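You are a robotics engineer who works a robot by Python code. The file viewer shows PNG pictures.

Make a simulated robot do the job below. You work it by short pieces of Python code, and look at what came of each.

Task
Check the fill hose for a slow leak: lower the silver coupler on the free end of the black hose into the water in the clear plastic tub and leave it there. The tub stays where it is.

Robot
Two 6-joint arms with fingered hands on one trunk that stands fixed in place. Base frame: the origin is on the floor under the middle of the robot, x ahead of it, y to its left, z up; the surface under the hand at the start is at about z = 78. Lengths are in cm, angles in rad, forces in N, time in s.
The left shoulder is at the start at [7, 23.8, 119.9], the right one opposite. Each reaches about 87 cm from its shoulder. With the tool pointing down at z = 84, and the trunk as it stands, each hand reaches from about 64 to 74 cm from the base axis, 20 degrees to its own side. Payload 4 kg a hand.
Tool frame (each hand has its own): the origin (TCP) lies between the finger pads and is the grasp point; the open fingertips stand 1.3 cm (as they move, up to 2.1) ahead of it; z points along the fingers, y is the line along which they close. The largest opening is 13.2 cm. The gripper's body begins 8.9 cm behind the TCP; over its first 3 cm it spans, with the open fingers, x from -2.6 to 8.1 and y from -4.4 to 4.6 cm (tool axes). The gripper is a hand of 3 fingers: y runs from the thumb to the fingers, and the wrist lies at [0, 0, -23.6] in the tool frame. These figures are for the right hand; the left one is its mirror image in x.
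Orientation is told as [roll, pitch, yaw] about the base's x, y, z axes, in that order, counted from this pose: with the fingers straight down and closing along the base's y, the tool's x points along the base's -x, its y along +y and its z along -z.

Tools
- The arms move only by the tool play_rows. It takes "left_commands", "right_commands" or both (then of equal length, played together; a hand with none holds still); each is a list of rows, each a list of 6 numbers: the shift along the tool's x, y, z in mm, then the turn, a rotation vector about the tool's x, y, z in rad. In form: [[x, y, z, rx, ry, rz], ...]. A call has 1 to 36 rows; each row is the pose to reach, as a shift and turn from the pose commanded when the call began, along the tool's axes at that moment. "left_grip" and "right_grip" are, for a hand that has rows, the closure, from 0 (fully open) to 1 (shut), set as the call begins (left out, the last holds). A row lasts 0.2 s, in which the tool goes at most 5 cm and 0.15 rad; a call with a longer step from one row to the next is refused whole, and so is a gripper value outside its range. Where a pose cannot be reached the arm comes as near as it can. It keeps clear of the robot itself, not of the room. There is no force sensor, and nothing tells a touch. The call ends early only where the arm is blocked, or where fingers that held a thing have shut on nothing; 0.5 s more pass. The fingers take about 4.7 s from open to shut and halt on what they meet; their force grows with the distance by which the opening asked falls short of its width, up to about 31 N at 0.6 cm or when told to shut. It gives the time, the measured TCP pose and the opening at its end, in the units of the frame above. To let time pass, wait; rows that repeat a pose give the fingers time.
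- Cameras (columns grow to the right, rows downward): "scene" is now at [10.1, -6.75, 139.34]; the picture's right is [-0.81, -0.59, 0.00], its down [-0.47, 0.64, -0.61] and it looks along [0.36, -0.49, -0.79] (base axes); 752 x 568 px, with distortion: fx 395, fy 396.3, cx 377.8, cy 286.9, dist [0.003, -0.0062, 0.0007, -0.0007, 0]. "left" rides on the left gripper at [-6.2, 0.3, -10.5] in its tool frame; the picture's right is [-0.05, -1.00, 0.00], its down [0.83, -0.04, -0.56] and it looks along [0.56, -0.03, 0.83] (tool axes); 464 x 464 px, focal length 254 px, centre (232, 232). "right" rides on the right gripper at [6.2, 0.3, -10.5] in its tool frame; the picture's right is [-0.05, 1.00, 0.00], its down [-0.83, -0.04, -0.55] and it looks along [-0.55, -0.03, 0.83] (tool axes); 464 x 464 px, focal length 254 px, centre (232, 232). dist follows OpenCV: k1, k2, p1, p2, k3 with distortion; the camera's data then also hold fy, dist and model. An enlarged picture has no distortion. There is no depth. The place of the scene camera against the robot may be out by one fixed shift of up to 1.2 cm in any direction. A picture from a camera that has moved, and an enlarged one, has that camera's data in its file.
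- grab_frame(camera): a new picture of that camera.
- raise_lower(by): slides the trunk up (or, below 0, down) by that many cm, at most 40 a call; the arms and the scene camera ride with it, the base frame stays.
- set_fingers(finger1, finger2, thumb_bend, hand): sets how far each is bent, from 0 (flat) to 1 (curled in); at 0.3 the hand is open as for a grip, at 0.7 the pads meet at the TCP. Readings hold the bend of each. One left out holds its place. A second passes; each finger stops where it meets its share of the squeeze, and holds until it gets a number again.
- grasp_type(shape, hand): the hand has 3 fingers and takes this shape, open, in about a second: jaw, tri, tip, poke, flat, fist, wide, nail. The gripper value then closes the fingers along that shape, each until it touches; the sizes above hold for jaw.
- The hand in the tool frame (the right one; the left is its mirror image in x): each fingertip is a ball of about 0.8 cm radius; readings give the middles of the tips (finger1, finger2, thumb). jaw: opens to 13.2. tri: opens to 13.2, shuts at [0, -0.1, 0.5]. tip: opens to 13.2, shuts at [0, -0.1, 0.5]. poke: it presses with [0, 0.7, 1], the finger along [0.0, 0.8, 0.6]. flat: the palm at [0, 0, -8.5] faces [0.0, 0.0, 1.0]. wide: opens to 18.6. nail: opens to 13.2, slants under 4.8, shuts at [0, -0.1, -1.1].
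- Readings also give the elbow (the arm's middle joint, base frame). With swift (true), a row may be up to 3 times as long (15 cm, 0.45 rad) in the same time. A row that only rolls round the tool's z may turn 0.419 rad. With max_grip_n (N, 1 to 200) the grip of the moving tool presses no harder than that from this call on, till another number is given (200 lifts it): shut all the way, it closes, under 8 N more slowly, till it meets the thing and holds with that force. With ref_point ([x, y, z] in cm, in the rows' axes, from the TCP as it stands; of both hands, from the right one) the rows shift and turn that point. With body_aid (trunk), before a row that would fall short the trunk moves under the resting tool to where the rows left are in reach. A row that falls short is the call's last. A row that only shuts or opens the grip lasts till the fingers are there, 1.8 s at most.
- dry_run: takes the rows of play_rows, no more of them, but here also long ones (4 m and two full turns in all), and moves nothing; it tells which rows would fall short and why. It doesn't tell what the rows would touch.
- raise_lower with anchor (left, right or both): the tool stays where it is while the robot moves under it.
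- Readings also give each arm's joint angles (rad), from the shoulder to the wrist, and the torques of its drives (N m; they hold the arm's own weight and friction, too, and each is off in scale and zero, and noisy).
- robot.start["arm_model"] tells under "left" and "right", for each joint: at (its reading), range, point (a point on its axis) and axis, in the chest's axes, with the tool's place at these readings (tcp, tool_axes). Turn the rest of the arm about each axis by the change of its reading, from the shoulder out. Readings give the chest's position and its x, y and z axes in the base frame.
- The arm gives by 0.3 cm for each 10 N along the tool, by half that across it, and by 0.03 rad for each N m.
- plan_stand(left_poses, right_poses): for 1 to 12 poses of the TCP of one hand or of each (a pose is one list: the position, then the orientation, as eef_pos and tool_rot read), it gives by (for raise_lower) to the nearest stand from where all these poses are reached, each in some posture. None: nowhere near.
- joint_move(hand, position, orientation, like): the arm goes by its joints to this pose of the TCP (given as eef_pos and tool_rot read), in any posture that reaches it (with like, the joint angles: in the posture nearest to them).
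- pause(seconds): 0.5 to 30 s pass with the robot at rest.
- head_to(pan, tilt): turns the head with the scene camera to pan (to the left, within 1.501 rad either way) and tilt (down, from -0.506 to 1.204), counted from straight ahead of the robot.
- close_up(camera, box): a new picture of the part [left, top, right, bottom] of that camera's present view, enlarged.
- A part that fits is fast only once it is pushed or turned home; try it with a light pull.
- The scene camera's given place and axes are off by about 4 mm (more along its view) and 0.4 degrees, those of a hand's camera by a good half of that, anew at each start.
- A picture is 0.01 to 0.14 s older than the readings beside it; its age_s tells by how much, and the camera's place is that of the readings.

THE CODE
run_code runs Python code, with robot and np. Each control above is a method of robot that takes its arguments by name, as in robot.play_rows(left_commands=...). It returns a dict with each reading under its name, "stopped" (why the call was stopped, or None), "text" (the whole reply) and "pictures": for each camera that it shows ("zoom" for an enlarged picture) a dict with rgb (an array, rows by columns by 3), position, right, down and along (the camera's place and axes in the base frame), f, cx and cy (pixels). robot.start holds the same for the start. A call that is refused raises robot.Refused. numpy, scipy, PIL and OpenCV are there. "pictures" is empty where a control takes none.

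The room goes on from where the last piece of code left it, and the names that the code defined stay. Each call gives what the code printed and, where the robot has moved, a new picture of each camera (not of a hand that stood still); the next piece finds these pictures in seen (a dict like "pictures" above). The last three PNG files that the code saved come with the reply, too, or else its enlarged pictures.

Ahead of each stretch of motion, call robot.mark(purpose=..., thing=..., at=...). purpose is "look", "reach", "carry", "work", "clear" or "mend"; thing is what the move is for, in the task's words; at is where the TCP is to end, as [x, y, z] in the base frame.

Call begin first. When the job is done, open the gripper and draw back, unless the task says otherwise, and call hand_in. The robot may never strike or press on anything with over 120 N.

Request:
begin()

```text
The code runs in /workdir/runs/start0.
time_s: 0.0
left_eef_pos: [31.3, 32.42, 106.9]
left_tool_rot: [-0.001, 0.0, 0.0]
left_width: 13.2
left_shape: jaw
left_bend: [0.3, 0.3, 0.3]
left_fingertips: [[-1.15, 7.42, 0.58], [1.19, 7.41, 0.54], [0.1, -7.5, 0.44]]
left_joint angles: [0.22, 2.103, 0.0, 2.424, -1.044, 1.339, -0.841]
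left_joint torques: [6.32, 8.71, -0.74, -3.57, -0.01, 0.07, -0.11]
left_elbow: [6.33, 51.47, 136.44]
right_eef_pos: [37.24, -49.23, 111.92]
right_tool_rot: [0.0, 0.0, 0.0]
right_width: 13.18
right_shape: jaw
right_bend: [0.3, 0.3, 0.3]
right_fingertips: [[1.23, 7.45, 0.51], [-1.16, 7.4, 0.51], [0.01, -7.49, 0.43]]
right_joint angles: [0.417, 1.658, 0.0, 1.876, -1.356, 1.941, 1.897]
right_joint torques: [6.89, 12.96, -1.35, -0.71, 0.01, -0.04, 0.02]
right_elbow: [8.87, -55.78, 123.82]
trunk travel left (down, up): [-64.4, 29.6]
chest position: [0.28, -0.07, 119.84]
chest axes: [[1.0, 0.0002, -0.0014], [-0.0002, 1.0, 0.0004], [0.0014, -0.0004, 1.0]]
head pan, tilt: [-0.937, 0.911]
at 0 s; pictures: scene, right, left
```

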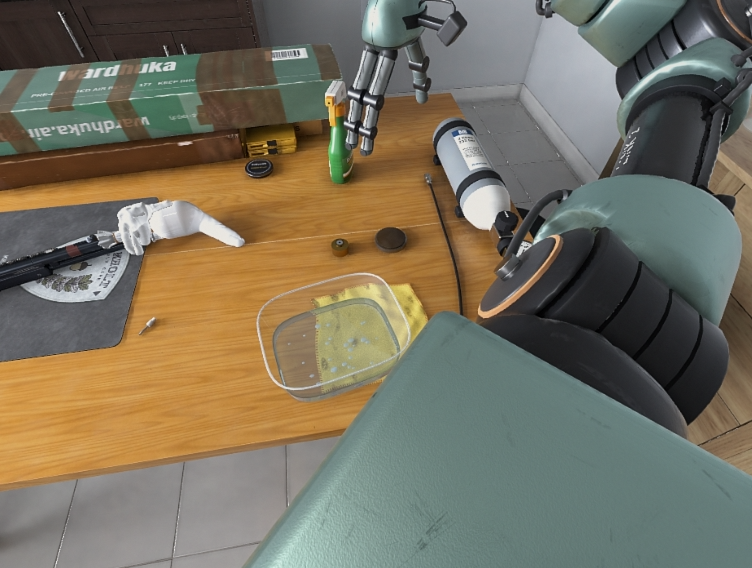

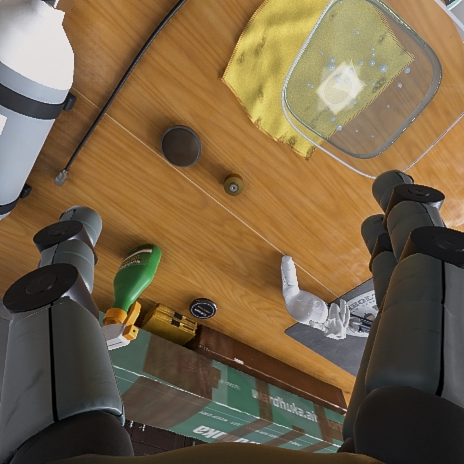

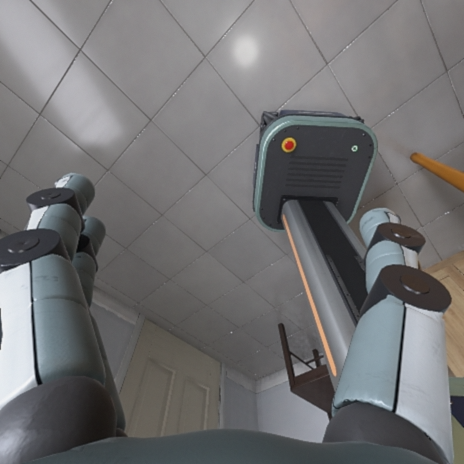

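```python
from PIL import Image
import json
def save(p,name,scale=1):
    im=Image.fromarray(np.asarray(p['rgb']).astype(np.uint8))
    if scale!=1: im=im.resize((int(im.width*scale),int(im.height*scale)),Image.LANCZOS)
    im.save(name)
S=robot.start
for k,p in S['pictures'].items():
    print(k,{a:b for a,b in p.items() if a!='rgb'})
print(S['arm_model']['right'])
z1=robot.close_up(camera='scene',box=[380,130,560,330]); save(z1['pictures']['zoom'],'a.png')
z2=robot.close_up(camera='scene',box=[240,250,440,420]); save(z2['pictures']['zoom'],'b.png')
z3=robot.close_up(camera='right',box=[0,0,232,232]); save(z3['pictures']['zoom'],'c.png')
print({a:b for a,b in z1['pictures']['zoom'].items() if a!='rgb'}, z1['pictures']['zoom']['rgb'].shape)
```

```text
scene {'position': array([ 10.1 ,  -6.75, 139.34]), 'right': array([-0.8062, -0.5916,  0.0009]), 'down': array([-0.4681,  0.6371, -0.6124]), 'along': array([ 0.3617, -0.4941, -0.7906]), 'f': 395.0, 'cx': 377.8, 'cy': 286.9, 'fy': 396.3, 'dist': array([ 0.003 , -0.0062,  0.0007, -0.0007,  0.    ]), 'model': 'radial', 'age_s': 0.087}
right {'position': array([ 31.02, -48.81, 122.52]), 'right': array([ 0.0504,  0.9987, -0.0011]), 'down': array([ 0.8304, -0.0413,  0.5556]), 'along': array([ 0.5549, -0.0289, -0.8314]), 'f': 253.8, 'cx': 232.0, 'cy': 232.0, 'age_s': 0.076}
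left {'position': array([ 37.49,  32.95, 117.28]), 'right': array([ 5.070e-02, -9.987e-01, -7.000e-04]), 'down': array([-0.8301, -0.0425,  0.5559]), 'along': array([-0.5552, -0.0277, -0.8313]), 'f': 253.8, 'cx': 232.0, 'cy': 232.0, 'age_s': 0.078}
{'at': [0.41696, 1.65841, 0.0, 1.87658, -1.35699, 1.94081, 1.8977], 'range': [[-1.15192, 2.96706], [-0.40143, 2.56563], [0.0, 0.0], [0.03491, 2.51327], [-2.86234, 2.86234], [-2.00713, 2.00713], [-3.00197, 3.00197]], 'point': [[6.84, -16.74, 0.06], [6.84, -23.72, 0.06], [6.5, -33.3, 0.83], [8.43, -55.65, 3.85], [18.06, -55.47, 8.12], [36.98, -49.03, 15.91], [36.99, -49.04, 10.41]], 'axis': [[0.0, -1.0, 0.0004], [-0.9137, -0.0002, -0.4063], [0.0, 0.0, 0.0], [-0.4047, 0.0879, 0.9102], [0.8821, 0.2999, 0.3632], [-0.3215, 0.9469, -0.0012], [0.002, -0.0006, -1.0]], 'slides': [False, False, False, False, False, False, False], 'tcp': [37.03, -49.05, -7.73], 'tool_axes': [[-1.0, -0.0004, -0.002], [-0.0004, 1.0, -0.0006], [0.002, -0.0006, -1.0]]}
{'position': array([ 10.1 ,  -6.75, 139.34]), 'right': array([-0.8062, -0.5916,  0.0009]), 'down': array([-0.4681,  0.6371, -0.6124]), 'along': array([ 0.3617, -0.4941, -0.7906]), 'f': 1122.5, 'cx': 113.5, 'cy': 445.0, 'age_s': 0.087} (567, 752, 3)
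at 0 s; pictures: a.png, b.png, c.png
```

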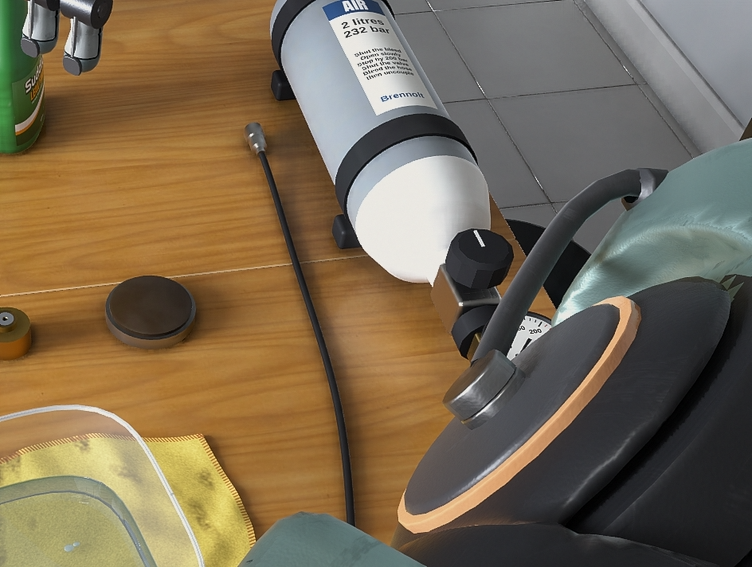

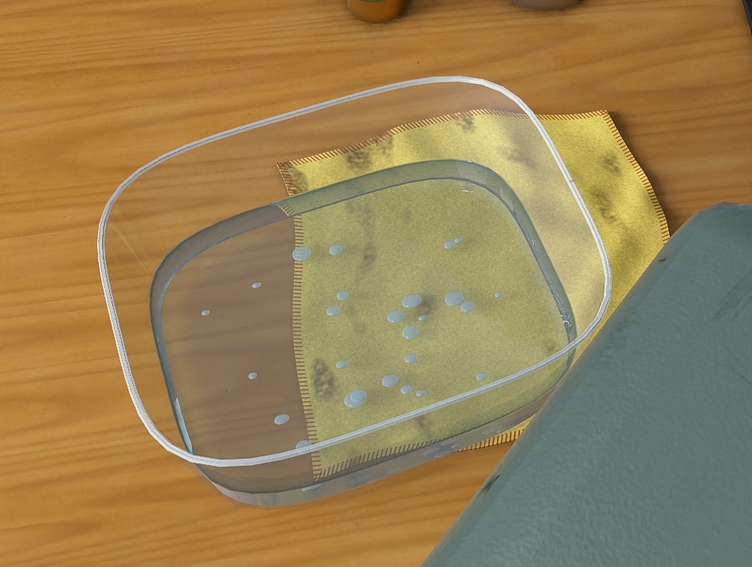

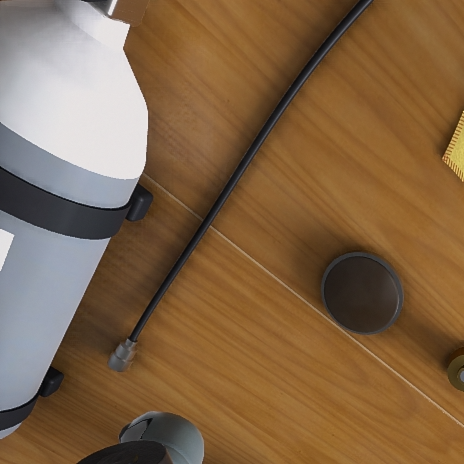

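```python
import cv2
def ray(p,u,v):
    fx=p['f']; fy=p.get('fy',fx)
    if 'dist' in p and p['dist'] is not None:
        K=np.array([[fx,0,p['cx']],[0,fy,p['cy']],[0,0,1.]])
        x,y=cv2.undistortPoints(np.array([[[u,v]]],float),K,np.array(p['dist'],float))[0,0]
    else:
        x=(u-p['cx'])/fx; y=(v-p['cy'])/fy
    d=x*np.array(p['right'])+y*np.array(p['down'])+np.array(p['along'])
    return np.array(p['position'],float), d/np.linalg.norm(d)
def onz(p,u,v,z):
    o,d=ray(p,u,v); return o+d*(z-o[2])/d[2]
def tri(*obs):
    A=np.zeros((3,3));b=np.zeros(3);rs=[]
    for p,u,v in obs:
        o,d=ray(p,u,v);M=np.eye(3)-np.outer(d,d);A+=M;b+=M@o;rs.append((o,M))
    X=np.linalg.solve(A,b)
    return X,[float(np.linalg.norm(M@(X-o))) for o,M in rs]
def proj(p,X):
    X=np.array(X,float)-p['position']
    x=X@p['right'];y=X@p['down'];z=X@p['along']
    return np.array([p['cx']+p['f']*x/z,p['cy']+p.get('fy',p['f'])*y/z]).T
np.set_printoptions(precision=2,suppress=True)
Z1=z1['pictures']['zoom'];Z2=z2['pictures']['zoom'];Z3=z3['pictures']['zoom']
SC=S['pictures']['scene'];RC=S['pictures']['right']
print('coupler',tri((Z1,255,137),(Z3,123,356)))
print('coupler tip',tri((Z1,252,125),(Z3,117,369)))
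print('coupler base',tri((Z1,261,152),(Z3,132,340)))
print('seam x hose',tri((Z1,295,263),(Z3,207,223)))
print('tin',tri((Z1,150,305),(Z3,362,293)))
print('cloth corner',tri((Z2,607,111),(Z3,443,159)))
print('cloth corner2',tri((Z2,277,163),(RC,308,159)))
for uv in [(261,152),(280,215),(295,263),(315,325),(335,390),(345,450),(350,520)]:
    print(uv,onz(Z1,*uv,78.4))
for uv in [(132,340),(160,292),(207,223),(260,137),(310,68),(368,0)]:
    print(uv,onz(Z3,*uv,78.4))
z4=robot.close_up(camera='right',box=[232,0,464,232]); save(z4['pictures']['zoom'],'a.png',2)
z5=robot.close_up(camera='scene',box=[400,150,460,210]); save(z5['pictures']['zoom'],'b.png')
z6=robot.close_up(camera='right',box=[25,135,105,215]); save(z6['pictures']['zoom'],'c.png')
```

```text
coupler (array([ 48.15, -81.35,  77.25]), [0.823719973507921, 0.8237199735078918])
coupler tip (array([ 49.3 , -82.47,  77.35]), [0.7265186802140686, 0.7265186802140761])
coupler base (array([ 46.64, -79.86,  77.25]), [0.7970236151164993, 0.7970236151164929])
seam x hose (array([ 37.27, -69.84,  76.9 ]), [0.7437732838734169, 0.7437732838734191])
tin (array([ 43.31, -57.99,  77.87]), [0.7129020870878309, 0.7129020870878352])
cloth corner (array([ 33.58, -50.34,  77.1 ]), [0.5206463650329809, 0.5206463650329929])
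cloth corner2 (array([ 46.78, -35.63,  77.04]), [0.577853616816172, 0.577853616816159])
(261, 152) [ 46.62 -78.08  78.4 ]
(280, 215) [ 41.08 -72.03  78.4 ]
(295, 263) [ 37.19 -67.86  78.4 ]
(315, 325) [ 32.55 -62.94  78.4 ]
(335, 390) [ 28.18 -58.2   78.4 ]
(345, 450) [ 24.96 -53.87  78.4 ]
(350, 520) [ 21.87 -48.99  78.4 ]
(132, 340) [ 45.59 -79.49  78.4 ]
(160, 292) [ 41.56 -75.35  78.4 ]
(207, 223) [ 36.47 -69.56  78.4 ]
(260, 137) [ 31.01 -63.79  78.4 ]
(310, 68) [ 27.24 -59.27  78.4 ]
(368, 0) [ 23.98 -54.74  78.4 ]
at 0 s; pictures: a.png, b.png, c.png
```

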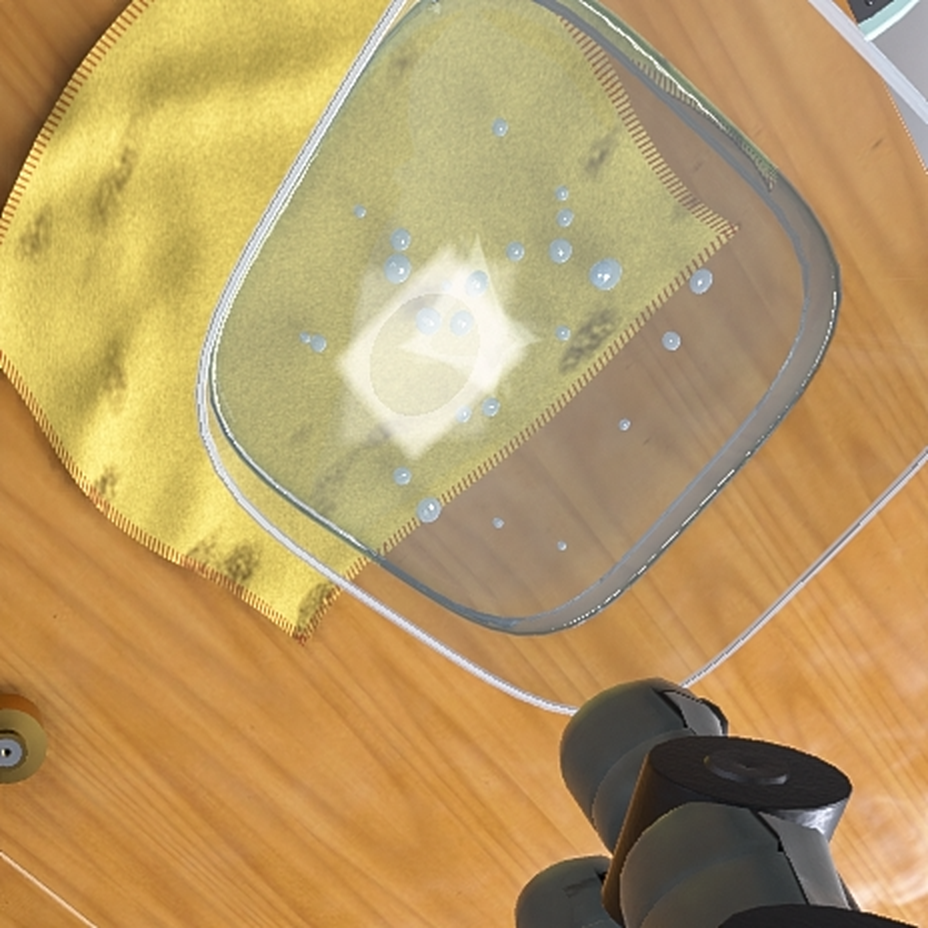

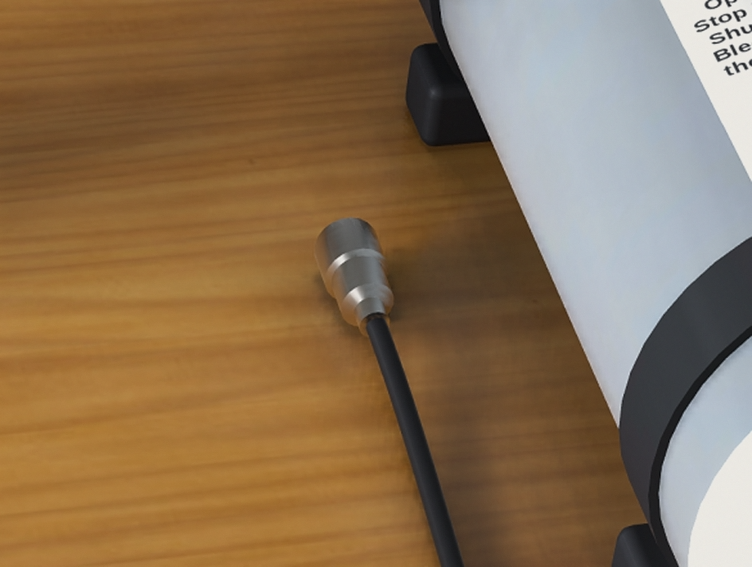

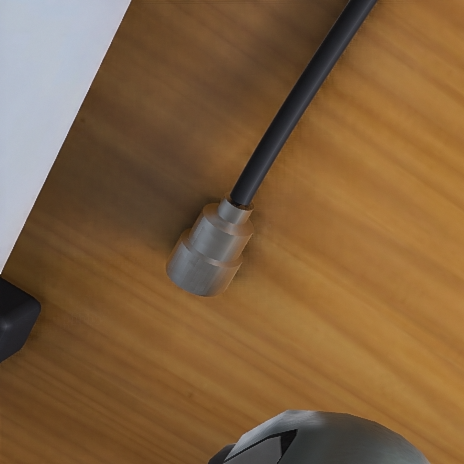

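```python
from PIL import ImageDraw
from scipy.spatial.transform import Rotation as Rot
R0=np.diag([-1.,1,-1])
def Rtool(rpy): return Rot.from_euler('xyz',rpy).as_matrix()@R0
def rpy_of(R): return Rot.from_matrix(R@R0.T).as_euler('xyz')
z7=robot.close_up(camera='scene',box=[330,70,450,165]);Z7=z7['pictures']['zoom']
im=Image.fromarray(Z7['rgb']);d=ImageDraw.Draw(im)
R=Rtool(S['right_tool_rot']);P=np.array(S['right_eef_pos'])
for t in S['right_fingertips']:
    X=P+R@np.array(t);u,v=proj(Z7,X);r=0.8*Z7['f']/((X-Z7['position'])@Z7['along'])
    print(X,u,v,r);d.ellipse([u-r,v-r,u+r,v+r],outline='red')
im.save('a.png')
z8=robot.close_up(camera='scene',box=[450,180,570,300]);Z8=z8['pictures']['zoom'];save(Z8,'b.png')
Z4=z4['pictures']['zoom']
```

```text
[ 36.01 -41.78 111.41] 293.3007580192275 453.9002709108523 38.72733177543529
[ 38.4  -41.83 111.41] 203.26657942837187 414.23170274532106 38.033783119139194
[ 37.23 -56.72 111.49] 622.6126847683709 145.74828518122808 33.41040869047121
at 0 s; pictures: a.png, b.png
```

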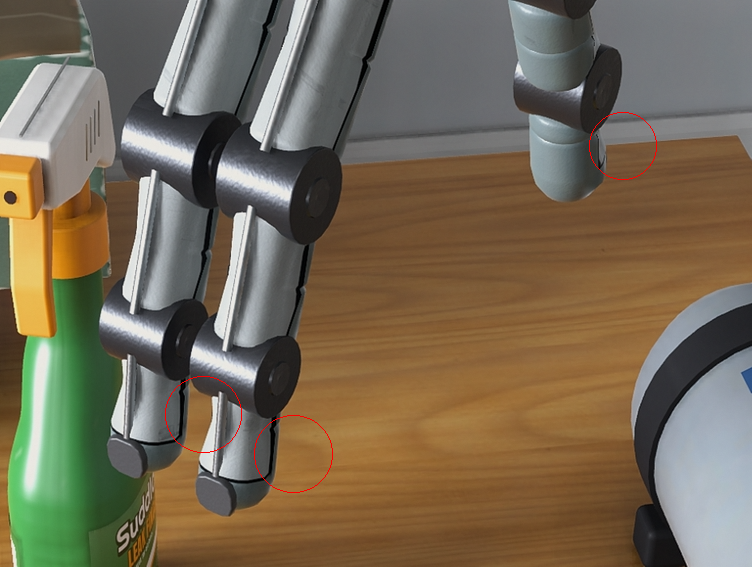

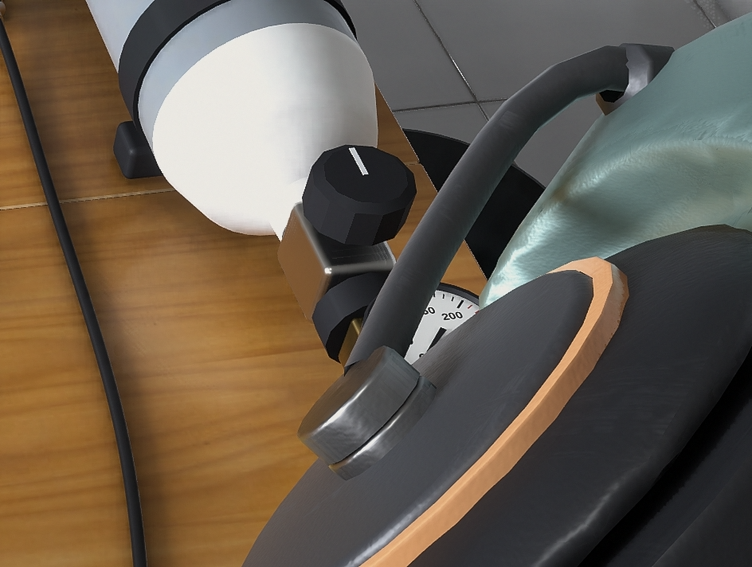

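```python
from scipy.optimize import least_squares
Z5=z5['pictures']['zoom'];Z6=z6['pictures']['zoom']
def adj(p,x):
    q=dict(p);Rm=Rot.from_rotvec(x[3:6]).as_matrix()
    q['position']=p['position']+x[:3]
    for k in('right','down','along'):q[k]=Rm@p[k]
    return q
tips=[P+R@np.array(t) for t in S['right_fingertips']]
tuv=[(235,478),(147,439),(567,166)]
pairs=[((Z5,375,318),(Z6,240,203)),((Z1,295,263),(Z3,207,223)),((Z1,150,305),(Z3,362,293)),((Z2,607,111),(Z3,443,159)),((Z2,277,163),(Z4,302/2,640/2)),
((Z1,6,319),(Z4,3,376)),((Z2,301,254),(Z4,428/2,510/2)),((Z2,356,398),(Z4,605/2,273/2)),((Z2,206,313),(Z4,562/2,546/2)),((Z2,499,295),(Z4,360/2,211/2)),((Z2,481,377),(Z4,500/2,127/2)),((Z2,282,419),(Z4,671/2,341/2)),((Z2,314,481),(Z4,740/2,230/2))]
def res(x):
    r=[]
    for X,uv in zip(tips,tuv): r+=list((proj(adj(Z7,x[:6]),X)-uv)/48/0.12)
    for a,b in pairs:
        X,e=tri((adj(a[0],x[:6]),a[1],a[2]),(adj(b[0],x[6:]),b[1],b[2]))
        o1,d1=ray(adj(a[0],x[:6]),a[1],a[2]);o2,d2=ray(adj(b[0],x[6:]),b[1],b[2]);n=np.cross(d1,d2);n/=np.linalg.norm(n)
        r.append((o1-o2)@n/0.1)
    r+=list(x[:3]/0.8)+list(x[3:6]/0.005)+list(x[6:9]/0.15)+list(x[9:]/0.003)
    return r
sol=least_squares(res,np.zeros(12));XS=sol.x[:6];XR=sol.x[6:]
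print(XS[:3],XS[3:]*57.3,XR[:3],XR[3:]*57.3,np.round(sol.fun,1))
for a,b in pairs: print(a[1:],tri((adj(a[0],XS),a[1],a[2]),(adj(b[0],XR),b[1],b[2]))[0])
rimS=[(100,245),(112,198),(150,165),(220,138),(300,113),(380,90),(450,78),(500,90),(535,122),(570,180),(598,240),(608,285),(595,325),(550,358),(480,388),(400,420),(320,448),(240,463),(190,457),(150,430),(122,365),(105,295)]
rimR=[(400,0),(340,100),(280,195),(225,300),(202,380),(212,460),(260,525),(340,585),(440,645),(530,698),(575,712),(700,675),(800,583),(925,452)]
from scipy.spatial import cKDTree
from scipy.interpolate import splprep,splev
for z in np.arange(83,92,0.5):
    A=np.array([onz(adj(Z2,XS),u,v,z)[:2] for u,v in rimS+rimS[:1]])
    tck,_=splprep(A.T,s=0,per=1);D=np.array(splev(np.linspace(0,1,1000),tck)).T
    B=np.array([onz(adj(Z4,XR),u/2,v/2,z)[:2] for u,v in rimR])
    print(z,cKDTree(D).query(B)[0].mean().round(2),D.mean(0))
```

```text
[-0.43 -0.77  0.33] [-0.02  0.04 -0.47] [-0.01 -0.01  0.01] [-0.02 -0.01  0.13] [ 0.2  0.  -0.1 -0.1  0.2 -0.1 -0.5  0.5  2.1 -1.3  2.  -1.1  0.  -0.1
 -0.7 -0.3  0.3 -0.5 -0.3 -0.5 -1.   0.4 -0.1  0.1 -1.7 -0.1 -0.   0.1
 -0.1 -0.1  0.8]
(375, 318) [ 45.57 -79.3   78.6 ]
(295, 263) [ 36.61 -69.88  77.75]
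(150, 305) [ 42.38 -57.92  79.34]
(607, 111) [ 33.01 -50.59  78.12]
(277, 163) [ 46.04 -36.24  78.28]
(6, 319) [ 49.56 -49.52  80.58]
(301, 254) [ 40.57 -32.06  79.11]
(356, 398) [ 32.75 -27.25  79.19]
(206, 313) [ 42.17 -26.39  79.23]
(499, 295) [ 30.48 -36.26  79.06]
(481, 377) [ 28.4  -31.88  79.07]
(282, 419) [ 34.99 -24.24  79.21]
(314, 481) [ 31.68 -22.78  79.03]
83.0 2.08 [ 36.66 -32.06]
83.5 1.81 [ 36.42 -31.84]
84.0 1.54 [ 36.19 -31.62]
84.5 1.25 [ 35.95 -31.41]
85.0 0.95 [ 35.71 -31.19]
85.5 0.64 [ 35.47 -30.97]
86.0 0.32 [ 35.23 -30.76]
86.5 0.07 [ 34.99 -30.54]
87.0 0.33 [ 34.76 -30.32]
87.5 0.65 [ 34.52 -30.11]
88.0 0.98 [ 34.28 -29.89]
88.5 1.31 [ 34.04 -29.68]
89.0 1.63 [ 33.8  -29.46]
89.5 1.95 [ 33.57 -29.24]
90.0 2.27 [ 33.33 -29.03]
90.5 2.58 [ 33.09 -28.81]
91.0 2.93 [ 32.85 -28.59]
91.5 3.27 [ 32.61 -28.38]
at 0 s; pictures: none, as the robot has not moved
```

```python
watS=[(190,455),(172,400),(158,345),(150,295),(168,251),(220,218),(280,198),(370,170),(440,158),(490,168),(525,208),(560,275),(577,330)]
watR=[(222,410),(260,470),(380,555),(450,608),(520,633),(600,612),(700,515),(800,405)]
for z in np.arange(79,85,0.5):
    A=np.array([onz(adj(Z2,XS),u,v,z)[:2] for u,v in watS])
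    tck,_=splprep(A.T,s=0);D=np.array(splev(np.linspace(0,1,1000),tck)).T
    B=np.array([onz(adj(Z4,XR),u/2,v/2,z)[:2] for u,v in watR])
    print(z,cKDTree(D).query(B)[0].round(2))
RIM=np.array([onz(adj(Z2,XS),u,v,86.5) for u,v in rimS]);print(RIM[:,:2].T)
print(cv2.minAreaRect(RIM[:,:2].astype(np.float32)))
def topview(p,z,x0=-5,x1=75,y0=-105,y1=-10,s=10):
    xs=np.arange(x1,x0,-1/s);ys=np.arange(y1,y0,-1/s)
    Y,X=np.meshgrid(ys,xs);Pw=np.stack([X,Y,np.full_like(X,z)],-1).reshape(-1,3)
    uv=proj(p,Pw).reshape(X.shape+(2,)).astype(np.float32)
    im=Image.fromarray(cv2.remap(np.asarray(p['rgb']),uv[...,0],uv[...,1],cv2.INTER_CUBIC));d=ImageDraw.Draw(im)
    for x in range(0,int(x1),10): d.line([0,(x1-x)*s,im.width,(x1-x)*s],fill=(0,255,255));d.text((2,(x1-x)*s),str(x),fill='red')
    for y in range(-100,int(y1),10): d.line([(y1-y)*s,0,(y1-y)*s,im.height],fill=(0,255,255));d.text(((y1-y)*s,2),str(y),fill='red')
    return im
topview(adj(SC,XS),78).save('a.png');topview(adj(RC,XR),78).save('b.png')
```

```text
79.0 [1.84 1.7  1.72 1.43 0.48 0.97 1.34 1.78]
79.5 [1.42 1.33 1.38 1.13 0.49 0.71 1.05 1.34]
80.0 [1.01 0.96 1.04 0.81 0.45 0.48 0.75 0.93]
80.5 [0.59 0.58 0.7  0.49 0.34 0.26 0.46 0.59]
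81.0 [0.18 0.2  0.36 0.17 0.19 0.08 0.17 0.26]
81.5 [0.23 0.18 0.02 0.16 0.02 0.07 0.12 0.07]
82.0 [0.65 0.57 0.32 0.49 0.24 0.18 0.42 0.39]
82.5 [1.06 0.95 0.66 0.83 0.49 0.24 0.71 0.7 ]
83.0 [1.48 1.35 1.   1.17 0.76 0.25 1.01 1.01]
83.5 [1.89 1.74 1.34 1.51 1.05 0.19 1.31 1.32]
84.0 [2.31 2.13 1.68 1.85 1.35 0.07 1.6  1.62]
84.5 [2.72 2.53 2.02 2.19 1.66 0.11 1.89 1.92]
[[ 44.85  46.36  46.29  44.64  42.43  40.07  37.62  35.03  32.36  28.9
   25.86  24.13  23.46  24.17  25.84  27.75  29.71  32.02  33.93  36.19
   39.42  42.66]
 [-23.86 -26.1  -28.6  -31.87 -35.44 -39.02 -41.79 -42.66 -42.01 -40.05
  -37.93 -36.14 -34.02 -31.45 -28.44 -25.19 -22.18 -19.68 -18.63 -18.52
  -20.01 -22.08]]
((34.946292877197266, -30.53580093383789), (22.555435180664062, 17.896728515625), 57.353946685791016)
at 0 s; pictures: a.png, b.png
```

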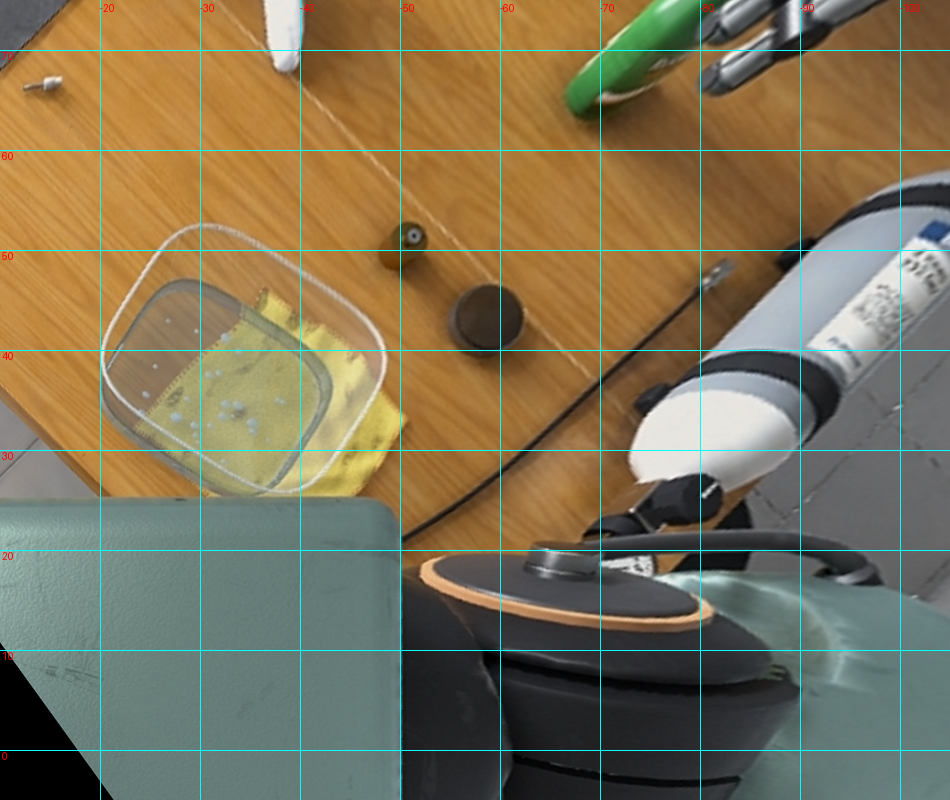

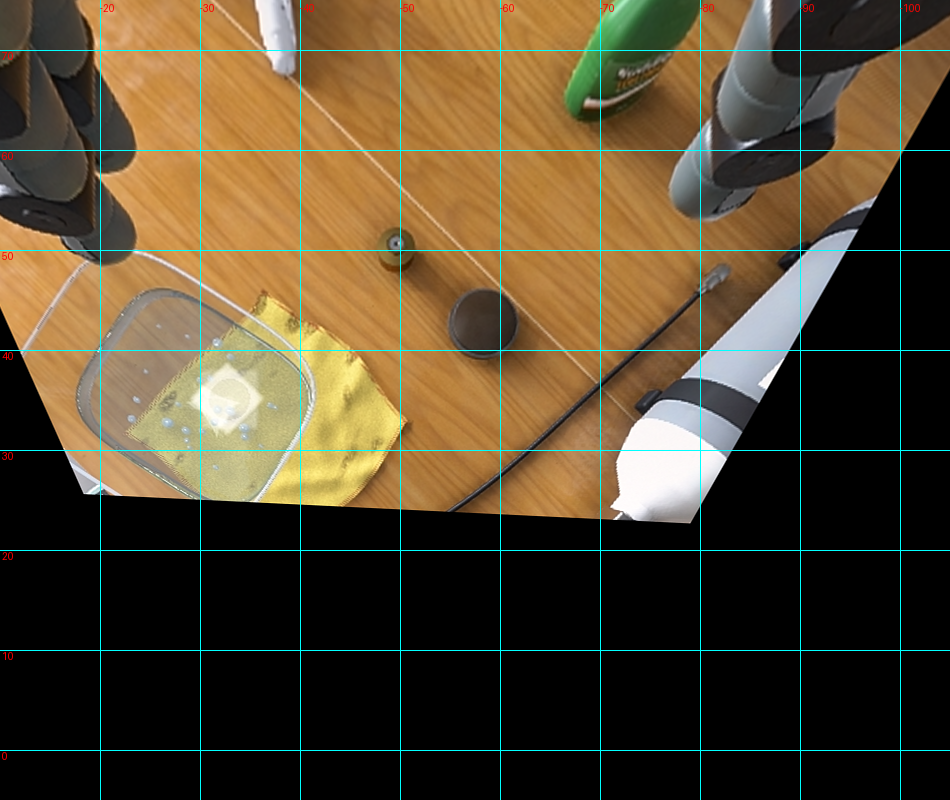

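```python
robot.mark(purpose="look",thing="black hose",at=list(S['right_eef_pos']))
r=robot.head_to(pan=-0.38,tilt=1.2)
print(r['text'])
SC2=r['pictures']['scene'] if 'scene' in r['pictures'] else robot.grab_frame(camera='scene')['pictures']['scene']
print({a:b for a,b in SC2.items() if a!='rgb'})
topview(adj(SC2,XS),78).save('a.png')
```

```text
time_s: 1.4
left_eef_pos: [31.33, 32.41, 106.89]
left_tool_rot: [0.001, 0.002, 0.0]
left_width: 13.2
left_shape: jaw
left_bend: [0.3, 0.3, 0.3]
left_fingertips: [[-1.15, 7.42, 0.58], [1.19, 7.41, 0.54], [0.1, -7.5, 0.44]]
left_joint angles: [0.216, 2.11, 0.0, 2.423, -1.04, 1.333, -0.843]
left_joint torques: [6.46, 8.71, -0.83, -3.53, 0.0, 0.06, -0.11]
left_elbow: [6.63, 51.36, 136.45]
right_eef_pos: [37.24, -49.25, 111.94]
right_tool_rot: [0.0, 0.002, 0.0]
right_width: 13.18
right_shape: jaw
right_bend: [0.3, 0.3, 0.3]
right_fingertips: [[1.23, 7.45, 0.51], [-1.16, 7.4, 0.51], [0.01, -7.49, 0.43]]
right_joint angles: [0.407, 1.672, 0.0, 1.874, -1.347, 1.929, 1.894]
right_joint torques: [6.83, 13.02, -1.23, -0.46, 0.01, -0.04, -0.01]
right_elbow: [8.72, -55.72, 123.95]
trunk travel left (down, up): [-64.4, 29.6]
chest position: [0.28, -0.07, 119.84]
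chest axes: [[1.0, 0.0, -0.0014], [0.0, 1.0, 0.0004], [0.0014, -0.0004, 1.0]]
head pan, tilt: [-0.38, 1.199]
{'position': array([ 10.84,  -2.31, 137.26]), 'right': array([-0.37, -0.93,  0.  ]), 'down': array([-0.87,  0.35, -0.36]), 'along': array([ 0.34, -0.13, -0.93]), 'f': 395.0, 'cx': 377.8, 'cy': 286.9, 'fy': 396.3, 'dist': array([ 0.  , -0.01,  0.  , -0.  ,  0.  ]), 'model': 'radial', 'age_s': 0.092}
at 1 s; pictures: scene, a.png
```

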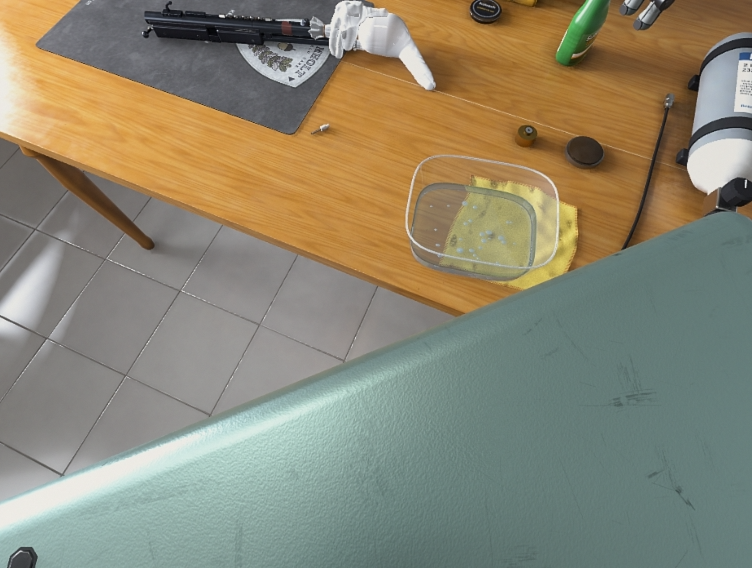

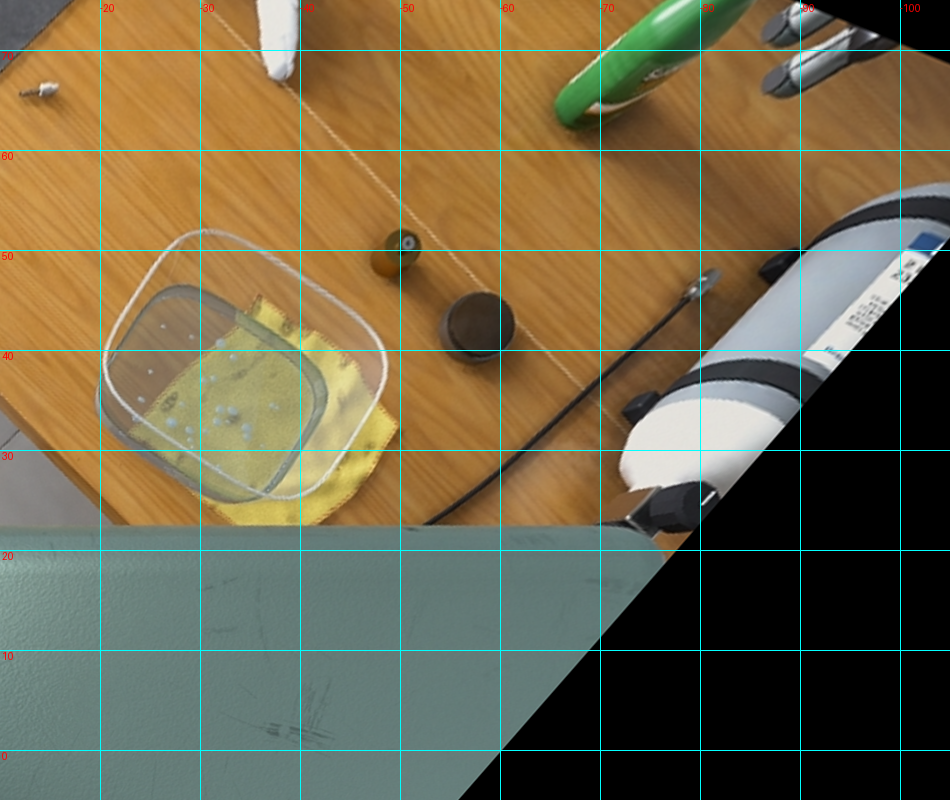

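```python
# bottle cylinder from silhouettes
sil=[(adj(Z1,XS),uv) for uv in [(293,90),(310,130),(328,170),(400,15),(425,62),(447,105)]]+[(adj(Z5,XS),uv) for uv in [(490,140),(550,275),(612,410)]]+[(adj(Z3,XR),uv) for uv in [(105,250),(80,303),(55,358)]]
def resb(x):
    s,z,th,rad=x;a=np.array([np.cos(th),np.sin(th),0]);n=np.array([-np.sin(th),np.cos(th),0]);c=np.array([36,-82,0])+n*s+[0,0,z]
    out=[]
    for p,uv in sil:
        o,d=ray(p,*uv);m=np.cross(a,d);m/=np.linalg.norm(m);out.append(abs((c-o)@m)-rad)
    out.append(0.3*(z-rad-78.6))
    return out
sb=least_squares(resb,[0,84,-0.78,5.5]);print(sb.x,np.round(sb.fun,2))
s,zb,th,rb=sb.x;BA=np.array([np.cos(th),np.sin(th),0]);BN=np.array([-np.sin(th),np.cos(th),0]);BC=np.array([36,-82,0])+BN*s+[0,0,zb]
for uv in [(117,369),(132,340),(145,315),(160,292),(185,255),(207,223),(260,137)]:
    X=onz(adj(Z3,XR),*uv,78.4);print(X,'lateral to bottle side',round((X-BC)@BN-rb,2),'along',round((X-BC)@BA,2))
for uv in [(152,197),(138,220),(63,375),(52,394)]:
    X=onz(adj(Z3,XR),*uv,78.5);print('foot',X,round((X-BC)@BN-rb,2),round((X-BC)@BA,2))
from scipy.spatial.transform import Slerp
cmdP=np.array(S['right_eef_pos'],float);cmdR=Rtool(S['right_tool_rot'])
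def rows_of(poses,P0=None,Rr=None):
    P0=cmdP if P0 is None else P0;Rr=cmdR if Rr is None else Rr
    return [list(map(float,list(Rr.T@(p-P0)*10)+list(Rot.from_matrix(Rr.T@Rm).as_rotvec()))) for p,Rm in poses]
def ease(n):
    t=np.arange(1,n+1)/n;return 0.5*t+0.5*(3*t**2-2*t**3)
def line(P1,R1,n,P0=None,Rr=None):
    P0=cmdP if P0 is None else P0;Rr=cmdR if Rr is None else Rr
    sl=Slerp([0,1],Rot.from_matrix([Rr,R1]))
    return [(P0+(np.array(P1)-P0)*t,sl(t).as_matrix()) for t in ease(n)]
def Rgrip(head,out,side):
    # head: heading of hose toward coupler; out: fingers lean toward coupler; side: wrist leans to the hose's left
    h=np.radians(head);a=np.array([np.cos(h),np.sin(h),0]);n=np.array([-np.sin(h),np.cos(h),0])
    return Rot.from_rotvec(-a*np.radians(side)).as_matrix()@Rot.from_rotvec(-n*np.radians(out)).as_matrix()@Rtool([0,0,h+np.pi])
Rg=Rgrip(-47,25,15);print(Rg)
p1=line([37.5,-65,101],Rgrip(-50,3,8),22)
p2=line([41.5,-75.3,79],Rg,10,*p1[-1])
print(robot.dry_run(right_commands=rows_of(p1+p2))['text'])
```

```text
[ 0.38 83.68 -0.79  5.2 ] [ 0.02  0.04 -0.    0.13  0.01 -0.14  0.06  0.03 -0.04 -0.09 -0.05  0.04
 -0.04]
[ 48.34 -82.05  78.4 ] lateral to bottle side 3.12 along 8.75
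[ 45.66 -79.5   78.4 ] lateral to bottle side 3.02 along 5.06
[ 43.5  -77.43  78.4 ] lateral to bottle side 2.95 along 2.07
[ 41.62 -75.37  78.4 ] lateral to bottle side 3.08 along -0.72
[ 38.79 -72.18  78.4 ] lateral to bottle side 3.33 along -4.98
[ 36.51 -69.59  78.4 ] lateral to bottle side 3.55 along -8.42
[ 31.04 -63.82  78.4 ] lateral to bottle side 3.76 along -16.37
foot [ 34.49 -73.18  78.5 ] -0.42 -7.31
foot [ 36.02 -74.92  78.5 ] -0.56 -4.99
foot [ 48.64 -87.28  78.5 ] -0.36 12.67
foot [ 50.51 -89.28  78.5 ] -0.46 15.41
[[ 0.7  -0.71  0.12]
 [-0.59 -0.66 -0.47]
 [ 0.41  0.26 -0.88]]
right hand would fall short: row 4, 5, 6, 7, 8, 9, 10, 11, 12, 13, 14, 15, 16, 17, 18, 19, 20, 21, 22, 23, 24, 25, 26, 27, 28, 29, 30 (row 4: joint 5 at its end (1 is at the shoulder); short by 0.5 cm and 0.052 rad; another posture of the arm reaches the last pose; with body_aid the robot looks for a place from which the rows are in reach)
right fingertips at the last pose, as now bent (base frame): [[37.1, -81.0, 81.1], [35.5, -79.6, 80.1], [46.8, -70.4, 76.8]]
at 1 s; pictures: scene
```

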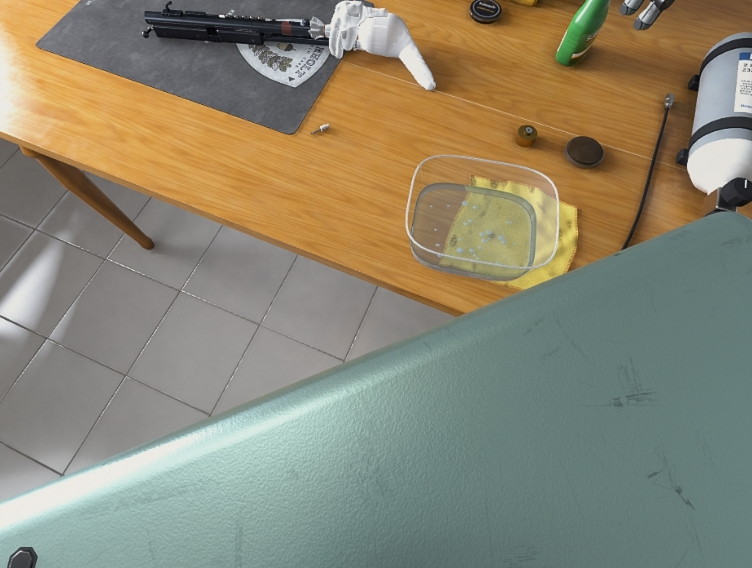

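```python
AM=S['arm_model']['right'];CH=np.array(S['chest position']);CA=np.array(S['chest axes']).T
def fk(q):
    Rm=np.eye(3);t=np.zeros(3);pts=[]
    for i in range(7):
        a=np.array(AM['axis'][i]);p=np.array(AM['point'][i]);pts.append(Rm@p+t)
        if i==2: continue
        Ri=Rot.from_rotvec(a/np.linalg.norm(a)*(q[i]-AM['at'][i])).as_matrix()
        t=t+Rm@(p-Ri@p);Rm=Rm@Ri
    return CH+CA@(Rm@np.array(AM['tcp'])+t),CA@Rm@np.array(AM['tool_axes']).T,[CH+CA@p for p in pts]
def ik(Pt,Rt,q0):
    def f(q):
        p,Rm,_=fk(q);return np.r_[p-Pt,30*Rot.from_matrix(Rm@Rt.T).as_rotvec(),0.01*(q-q0)]
    s=least_squares(f,q0);return s.x,np.linalg.norm(s.fun[:6])
def ikpath(poses,q0,every=1):
    q=np.array(q0,float)
    for i,(p,Rm) in enumerate(poses):
        q,e=ik(p,Rm,q)
        if i%every==0 or i==len(poses)-1: print(i,p,q,round(e,2),'elbow',fk(q)[2][3])
    return q
qn=np.array(r['right_joint angles']);print(fk(qn)[:2])
ikpath(p1+p2,qn,2)
def onx(p,u,v,x):
    o,d=ray(p,u,v);return o+d*(x-o[0])/d[0]
for uv in [(235,478),(245,368),(280,187)]: print('f1',R.T@(onx(adj(Z7,XS),*uv,36.01)-P))
for uv in [(567,166),(568,85)]: print('th',R.T@(onx(adj(Z7,XS),*uv,37.23)-P))
for uv in [(387,52)]: print('f1 base',R.T@(onx(adj(SC,XS),*uv,36.01)-P))
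for uv in [(419,64),(412,42)]: print('th',R.T@(onx(adj(SC,XS),*uv,37.23)-P))
Image.fromarray(SC['rgb'][0:170,320:480]).resize((800,850),Image.LANCZOS).save('a.png')
```

```text
(array([ 37.31, -49.13, 112.07]), array([[-1., -0., -0.],
       [-0.,  1.,  0.],
       [ 0.,  0., -1.]]))
0 [ 37.25 -49.64 111.64] [ 0.47  1.57  0.    1.86 -1.42  2.03  1.84] 0.12 elbow [  9.79 -55.84 121.24]
2 [ 37.26 -50.71 110.9 ] [ 0.45  1.57  0.    1.83 -1.44  2.02  1.65] 0.31 elbow [  9.83 -55.84 121.17]
4 [ 37.29 -52.06 109.96] [ 0.41  1.57  0.    1.79 -1.47  2.02  1.41] 0.49 elbow [  9.87 -55.84 121.08]
6 [ 37.31 -53.63 108.88] [ 0.38  1.57  0.    1.75 -1.5   2.01  1.13] 0.64 elbow [  9.91 -55.84 120.99]
8 [ 37.34 -55.33 107.69] [ 0.34  1.57  0.    1.7  -1.54  1.99  0.83] 0.75 elbow [  9.95 -55.84 120.88]
10 [ 37.37 -57.11 106.46] [ 0.3   1.57  0.    1.66 -1.58  1.97  0.51] 0.84 elbow [  9.98 -55.84 120.77]
12 [ 37.4  -58.9  105.23] [ 0.26  1.57  0.    1.61 -1.62  1.94  0.2 ] 0.92 elbow [ 10.02 -55.84 120.66]
14 [ 37.43 -60.6  104.04] [ 0.23  1.57  0.    1.57 -1.65  1.91 -0.09] 1.01 elbow [ 10.04 -55.84 120.55]
16 [ 37.45 -62.17 102.96] [ 0.19  1.57  0.    1.53 -1.68  1.87 -0.36] 1.11 elbow [ 10.06 -55.84 120.46]
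18 [ 37.48 -63.52 102.02] [ 0.17  1.57  0.    1.5  -1.7   1.83 -0.59] 1.2 elbow [ 10.08 -55.84 120.38]
20 [ 37.49 -64.59 101.28] [ 0.14  1.57  0.    1.47 -1.72  1.8  -0.77] 1.27 elbow [ 10.09 -55.84 120.31]
22 [ 37.76 -65.66  99.59] [ 0.09  1.57  0.    1.46 -1.74  1.73 -0.84] 1.42 elbow [ 10.11 -55.84 120.15]
24 [ 38.53 -67.66  95.32] [-0.05  1.57  0.    1.44 -1.79  1.55 -0.84] 1.48 elbow [ 10.11 -55.84 119.74]
26 [ 39.5  -70.15  90.  ] [-0.22  1.57  0.    1.43 -1.86  1.32 -0.82] 0.86 elbow [ 10.04 -55.84 119.22]
28 [ 40.47 -72.64  84.68] [-0.16  1.37  0.    1.39 -2.15  1.26 -0.86] 0.0 elbow [  9.04 -55.17 112.95]
30 [ 41.24 -74.64  80.41] [-0.05  1.17  0.    1.29 -2.4   1.21 -0.95] 0.0 elbow [  9.55 -53.3  107.25]
31 [ 41.5 -75.3  79. ] [-0.02  1.12  0.    1.25 -2.46  1.18 -0.97] 0.0 elbow [  9.9  -52.61 105.8 ]
f1 [1.23 7.48 0.49]
f1 [ 1.23  7.07 -1.77]
f1 [ 1.23  5.85 -4.95]
th [ 0.01 -7.43  0.42]
th [ 0.01 -7.13 -1.61]
f1 base [ 1.23  3.39 -9.38]
th [ 0.01 -5.83 -4.7 ]
th [ 0.01 -3.72 -7.95]
at 1 s; pictures: a.png
```

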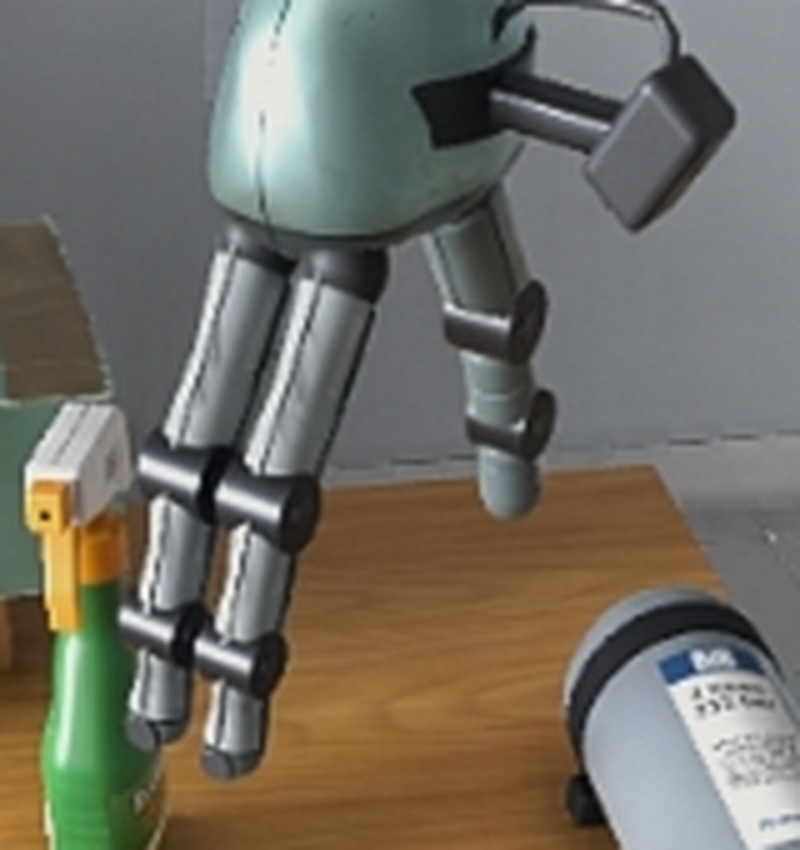

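```python
p1=line([42.5,-63,101],Rgrip(-45,0,0),22)
p2=line([43.5,-73,79.8],Rgrip(-46,0,0),10,*p1[-1])
p3=line([42,-66,95],Rgrip(-35,0,0),6,*p2[-1])
p4=line([35,-36,95],Rgrip(90,-30,0),20,*p3[-1])
p5=line([35,-36,85],Rgrip(90,-35,0),4,*p4[-1])
ikpath(p1+p2+p3+p4+p5,qn,3)
print(robot.dry_run(right_commands=rows_of(p1+p2))['text'])
print(robot.dry_run(right_commands=rows_of((p1+p2+p3+p4+p5)[1::2]))['text'])
print(robot.plan_stand(right_poses=[list(p[-1][0])+list(rpy_of(p[-1][1])) for p in (p1,p2,p3,p4,p5)])['text'])
```

```text
0 [ 37.38 -49.58 111.64] [ 0.47  1.57 -0.    1.87 -1.42  2.02  1.84] 0.09 elbow [  9.79 -55.84 121.24]
3 [ 37.95 -51.08 110.45] [ 0.43  1.57 -0.    1.82 -1.46  1.99  1.53] 0.31 elbow [  9.85 -55.84 121.13]
6 [ 38.71 -53.07 108.88] [ 0.38  1.57  0.    1.75 -1.5   1.95  1.11] 0.44 elbow [  9.91 -55.84 120.99]
9 [ 39.57 -55.33 107.08] [ 0.32  1.57  0.    1.68 -1.53  1.9   0.64] 0.38 elbow [  9.97 -55.84 120.82]
12 [ 40.46 -57.67 105.23] [ 0.26  1.57  0.    1.61 -1.56  1.84  0.16] 0.08 elbow [ 10.02 -55.84 120.66]
15 [ 41.3  -59.87 103.49] [ 0.39  1.4   0.    1.52 -1.77  1.95 -0.3 ] 0.0 elbow [ 12.03 -55.35 115.86]
18 [ 42.01 -61.71 102.02] [ 0.46  1.31  0.    1.44 -1.9   1.99 -0.71] 0.0 elbow [ 13.5  -54.73 113.71]
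21 [ 42.5 -63.  101. ] [ 0.5   1.26  0.    1.37 -1.98  2.   -0.99] 0.0 elbow [ 14.53 -54.26 112.58]
24 [ 42.76 -65.58  95.53] [ 0.43  1.22  0.    1.26 -2.04  1.87 -1.09] 0.0 elbow [ 14.48 -53.85 111.  ]
27 [ 43.12 -69.24  87.77] [ 0.48  1.08  0.    1.01 -2.22  1.74 -1.27] 0.0 elbow [ 16.7  -52.11 107.93]
30 [ 43.44 -72.36  81.16] [ 0.69  0.95  0.    0.61 -2.46  1.56 -1.5 ] 0.0 elbow [ 21.27 -49.87 107.38]
33 [ 43.06 -70.93  84.3 ] [ 0.54  1.02  0.    0.85 -2.32  1.66 -1.43] 0.0 elbow [ 18.32 -51.15 107.12]
36 [ 42.18 -66.84  93.17] [ 0.37  1.22  0.    1.22 -2.02  1.8  -1.28] 0.0 elbow [ 13.88 -53.93 110.8 ]
39 [ 41.55 -64.08  95.  ] [ 0.31  1.28  0.    1.36 -1.94  1.84 -1.31] 0.0 elbow [ 12.73 -54.51 112.07]
42 [ 40.58 -59.91  95.  ] [ 0.23  1.29  0.    1.56 -1.94  1.9  -1.43] 0.0 elbow [ 12.05 -54.63 112.08]
45 [ 39.37 -54.72  95.  ] [ 0.22  1.22  0.    1.78 -2.03  2.04 -1.62] 0.0 elbow [ 12.43 -53.93 109.9 ]
48 [ 38.06 -49.13  95.  ] [ 0.25  1.02  0.    2.   -2.25  2.27 -1.91] 0.0 elbow [ 14.19 -51.18 104.52]
51 [ 36.81 -43.74  95.  ] [ 0.28  0.72  0.    2.2  -2.68  2.53 -2.42] 0.0 elbow [ 16.57 -44.9   97.48]
54 [ 35.74 -39.16  95.  ] [ 0.26  0.36  0.    2.33 -3.43  2.61 -3.25] 0.0 elbow [ 17.8  -35.01  91.66]
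57 [ 35. -36.  95.] [ 0.22  0.04  0.    2.41 -3.97  2.45 -3.85] 0.0 elbow [ 17.14 -24.99  89.31]
60 [ 35.   -36.    87.03] [-0.02 -0.08  0.    2.32 -3.96  2.12 -3.65] 0.0 elbow [  9.5  -21.27  87.87]
61 [ 35. -36.  85.] [-0.07 -0.1   0.    2.28 -3.96  2.04 -3.6 ] 0.0 elbow [  8.01 -20.64  87.85]
right hand would fall short: row 6, 7, 8, 9, 10 (row 6: joint 5 at its end (1 is at the shoulder); short by 0.5 cm and 0.052 rad; another posture of the arm reaches the last pose; with body_aid the robot looks for a place from which the rows are in reach)
right fingertips at the last pose, as now bent (base frame): [[39.0, -78.9, 79.4], [37.3, -77.1, 79.4], [48.9, -67.7, 79.5]]
right hand would fall short: row 3, 4, 5, 6, 23, 24, 25, 26, 27, 28, 29, 30, 31 (row 3: joint 5 at its end (1 is at the shoulder); short by 1.3 cm and 0.157 rad; the last pose is in reach with the trunk moved by 5.0 cm; with body_aid the robot looks for a place from which the rows are in reach)
right fingertips at the last pose, as now bent (base frame): [[42.4, -35.2, 84.0], [42.4, -37.1, 85.4], [27.5, -36.1, 84.8]]
by: None
at 1 s; pictures: scene
```

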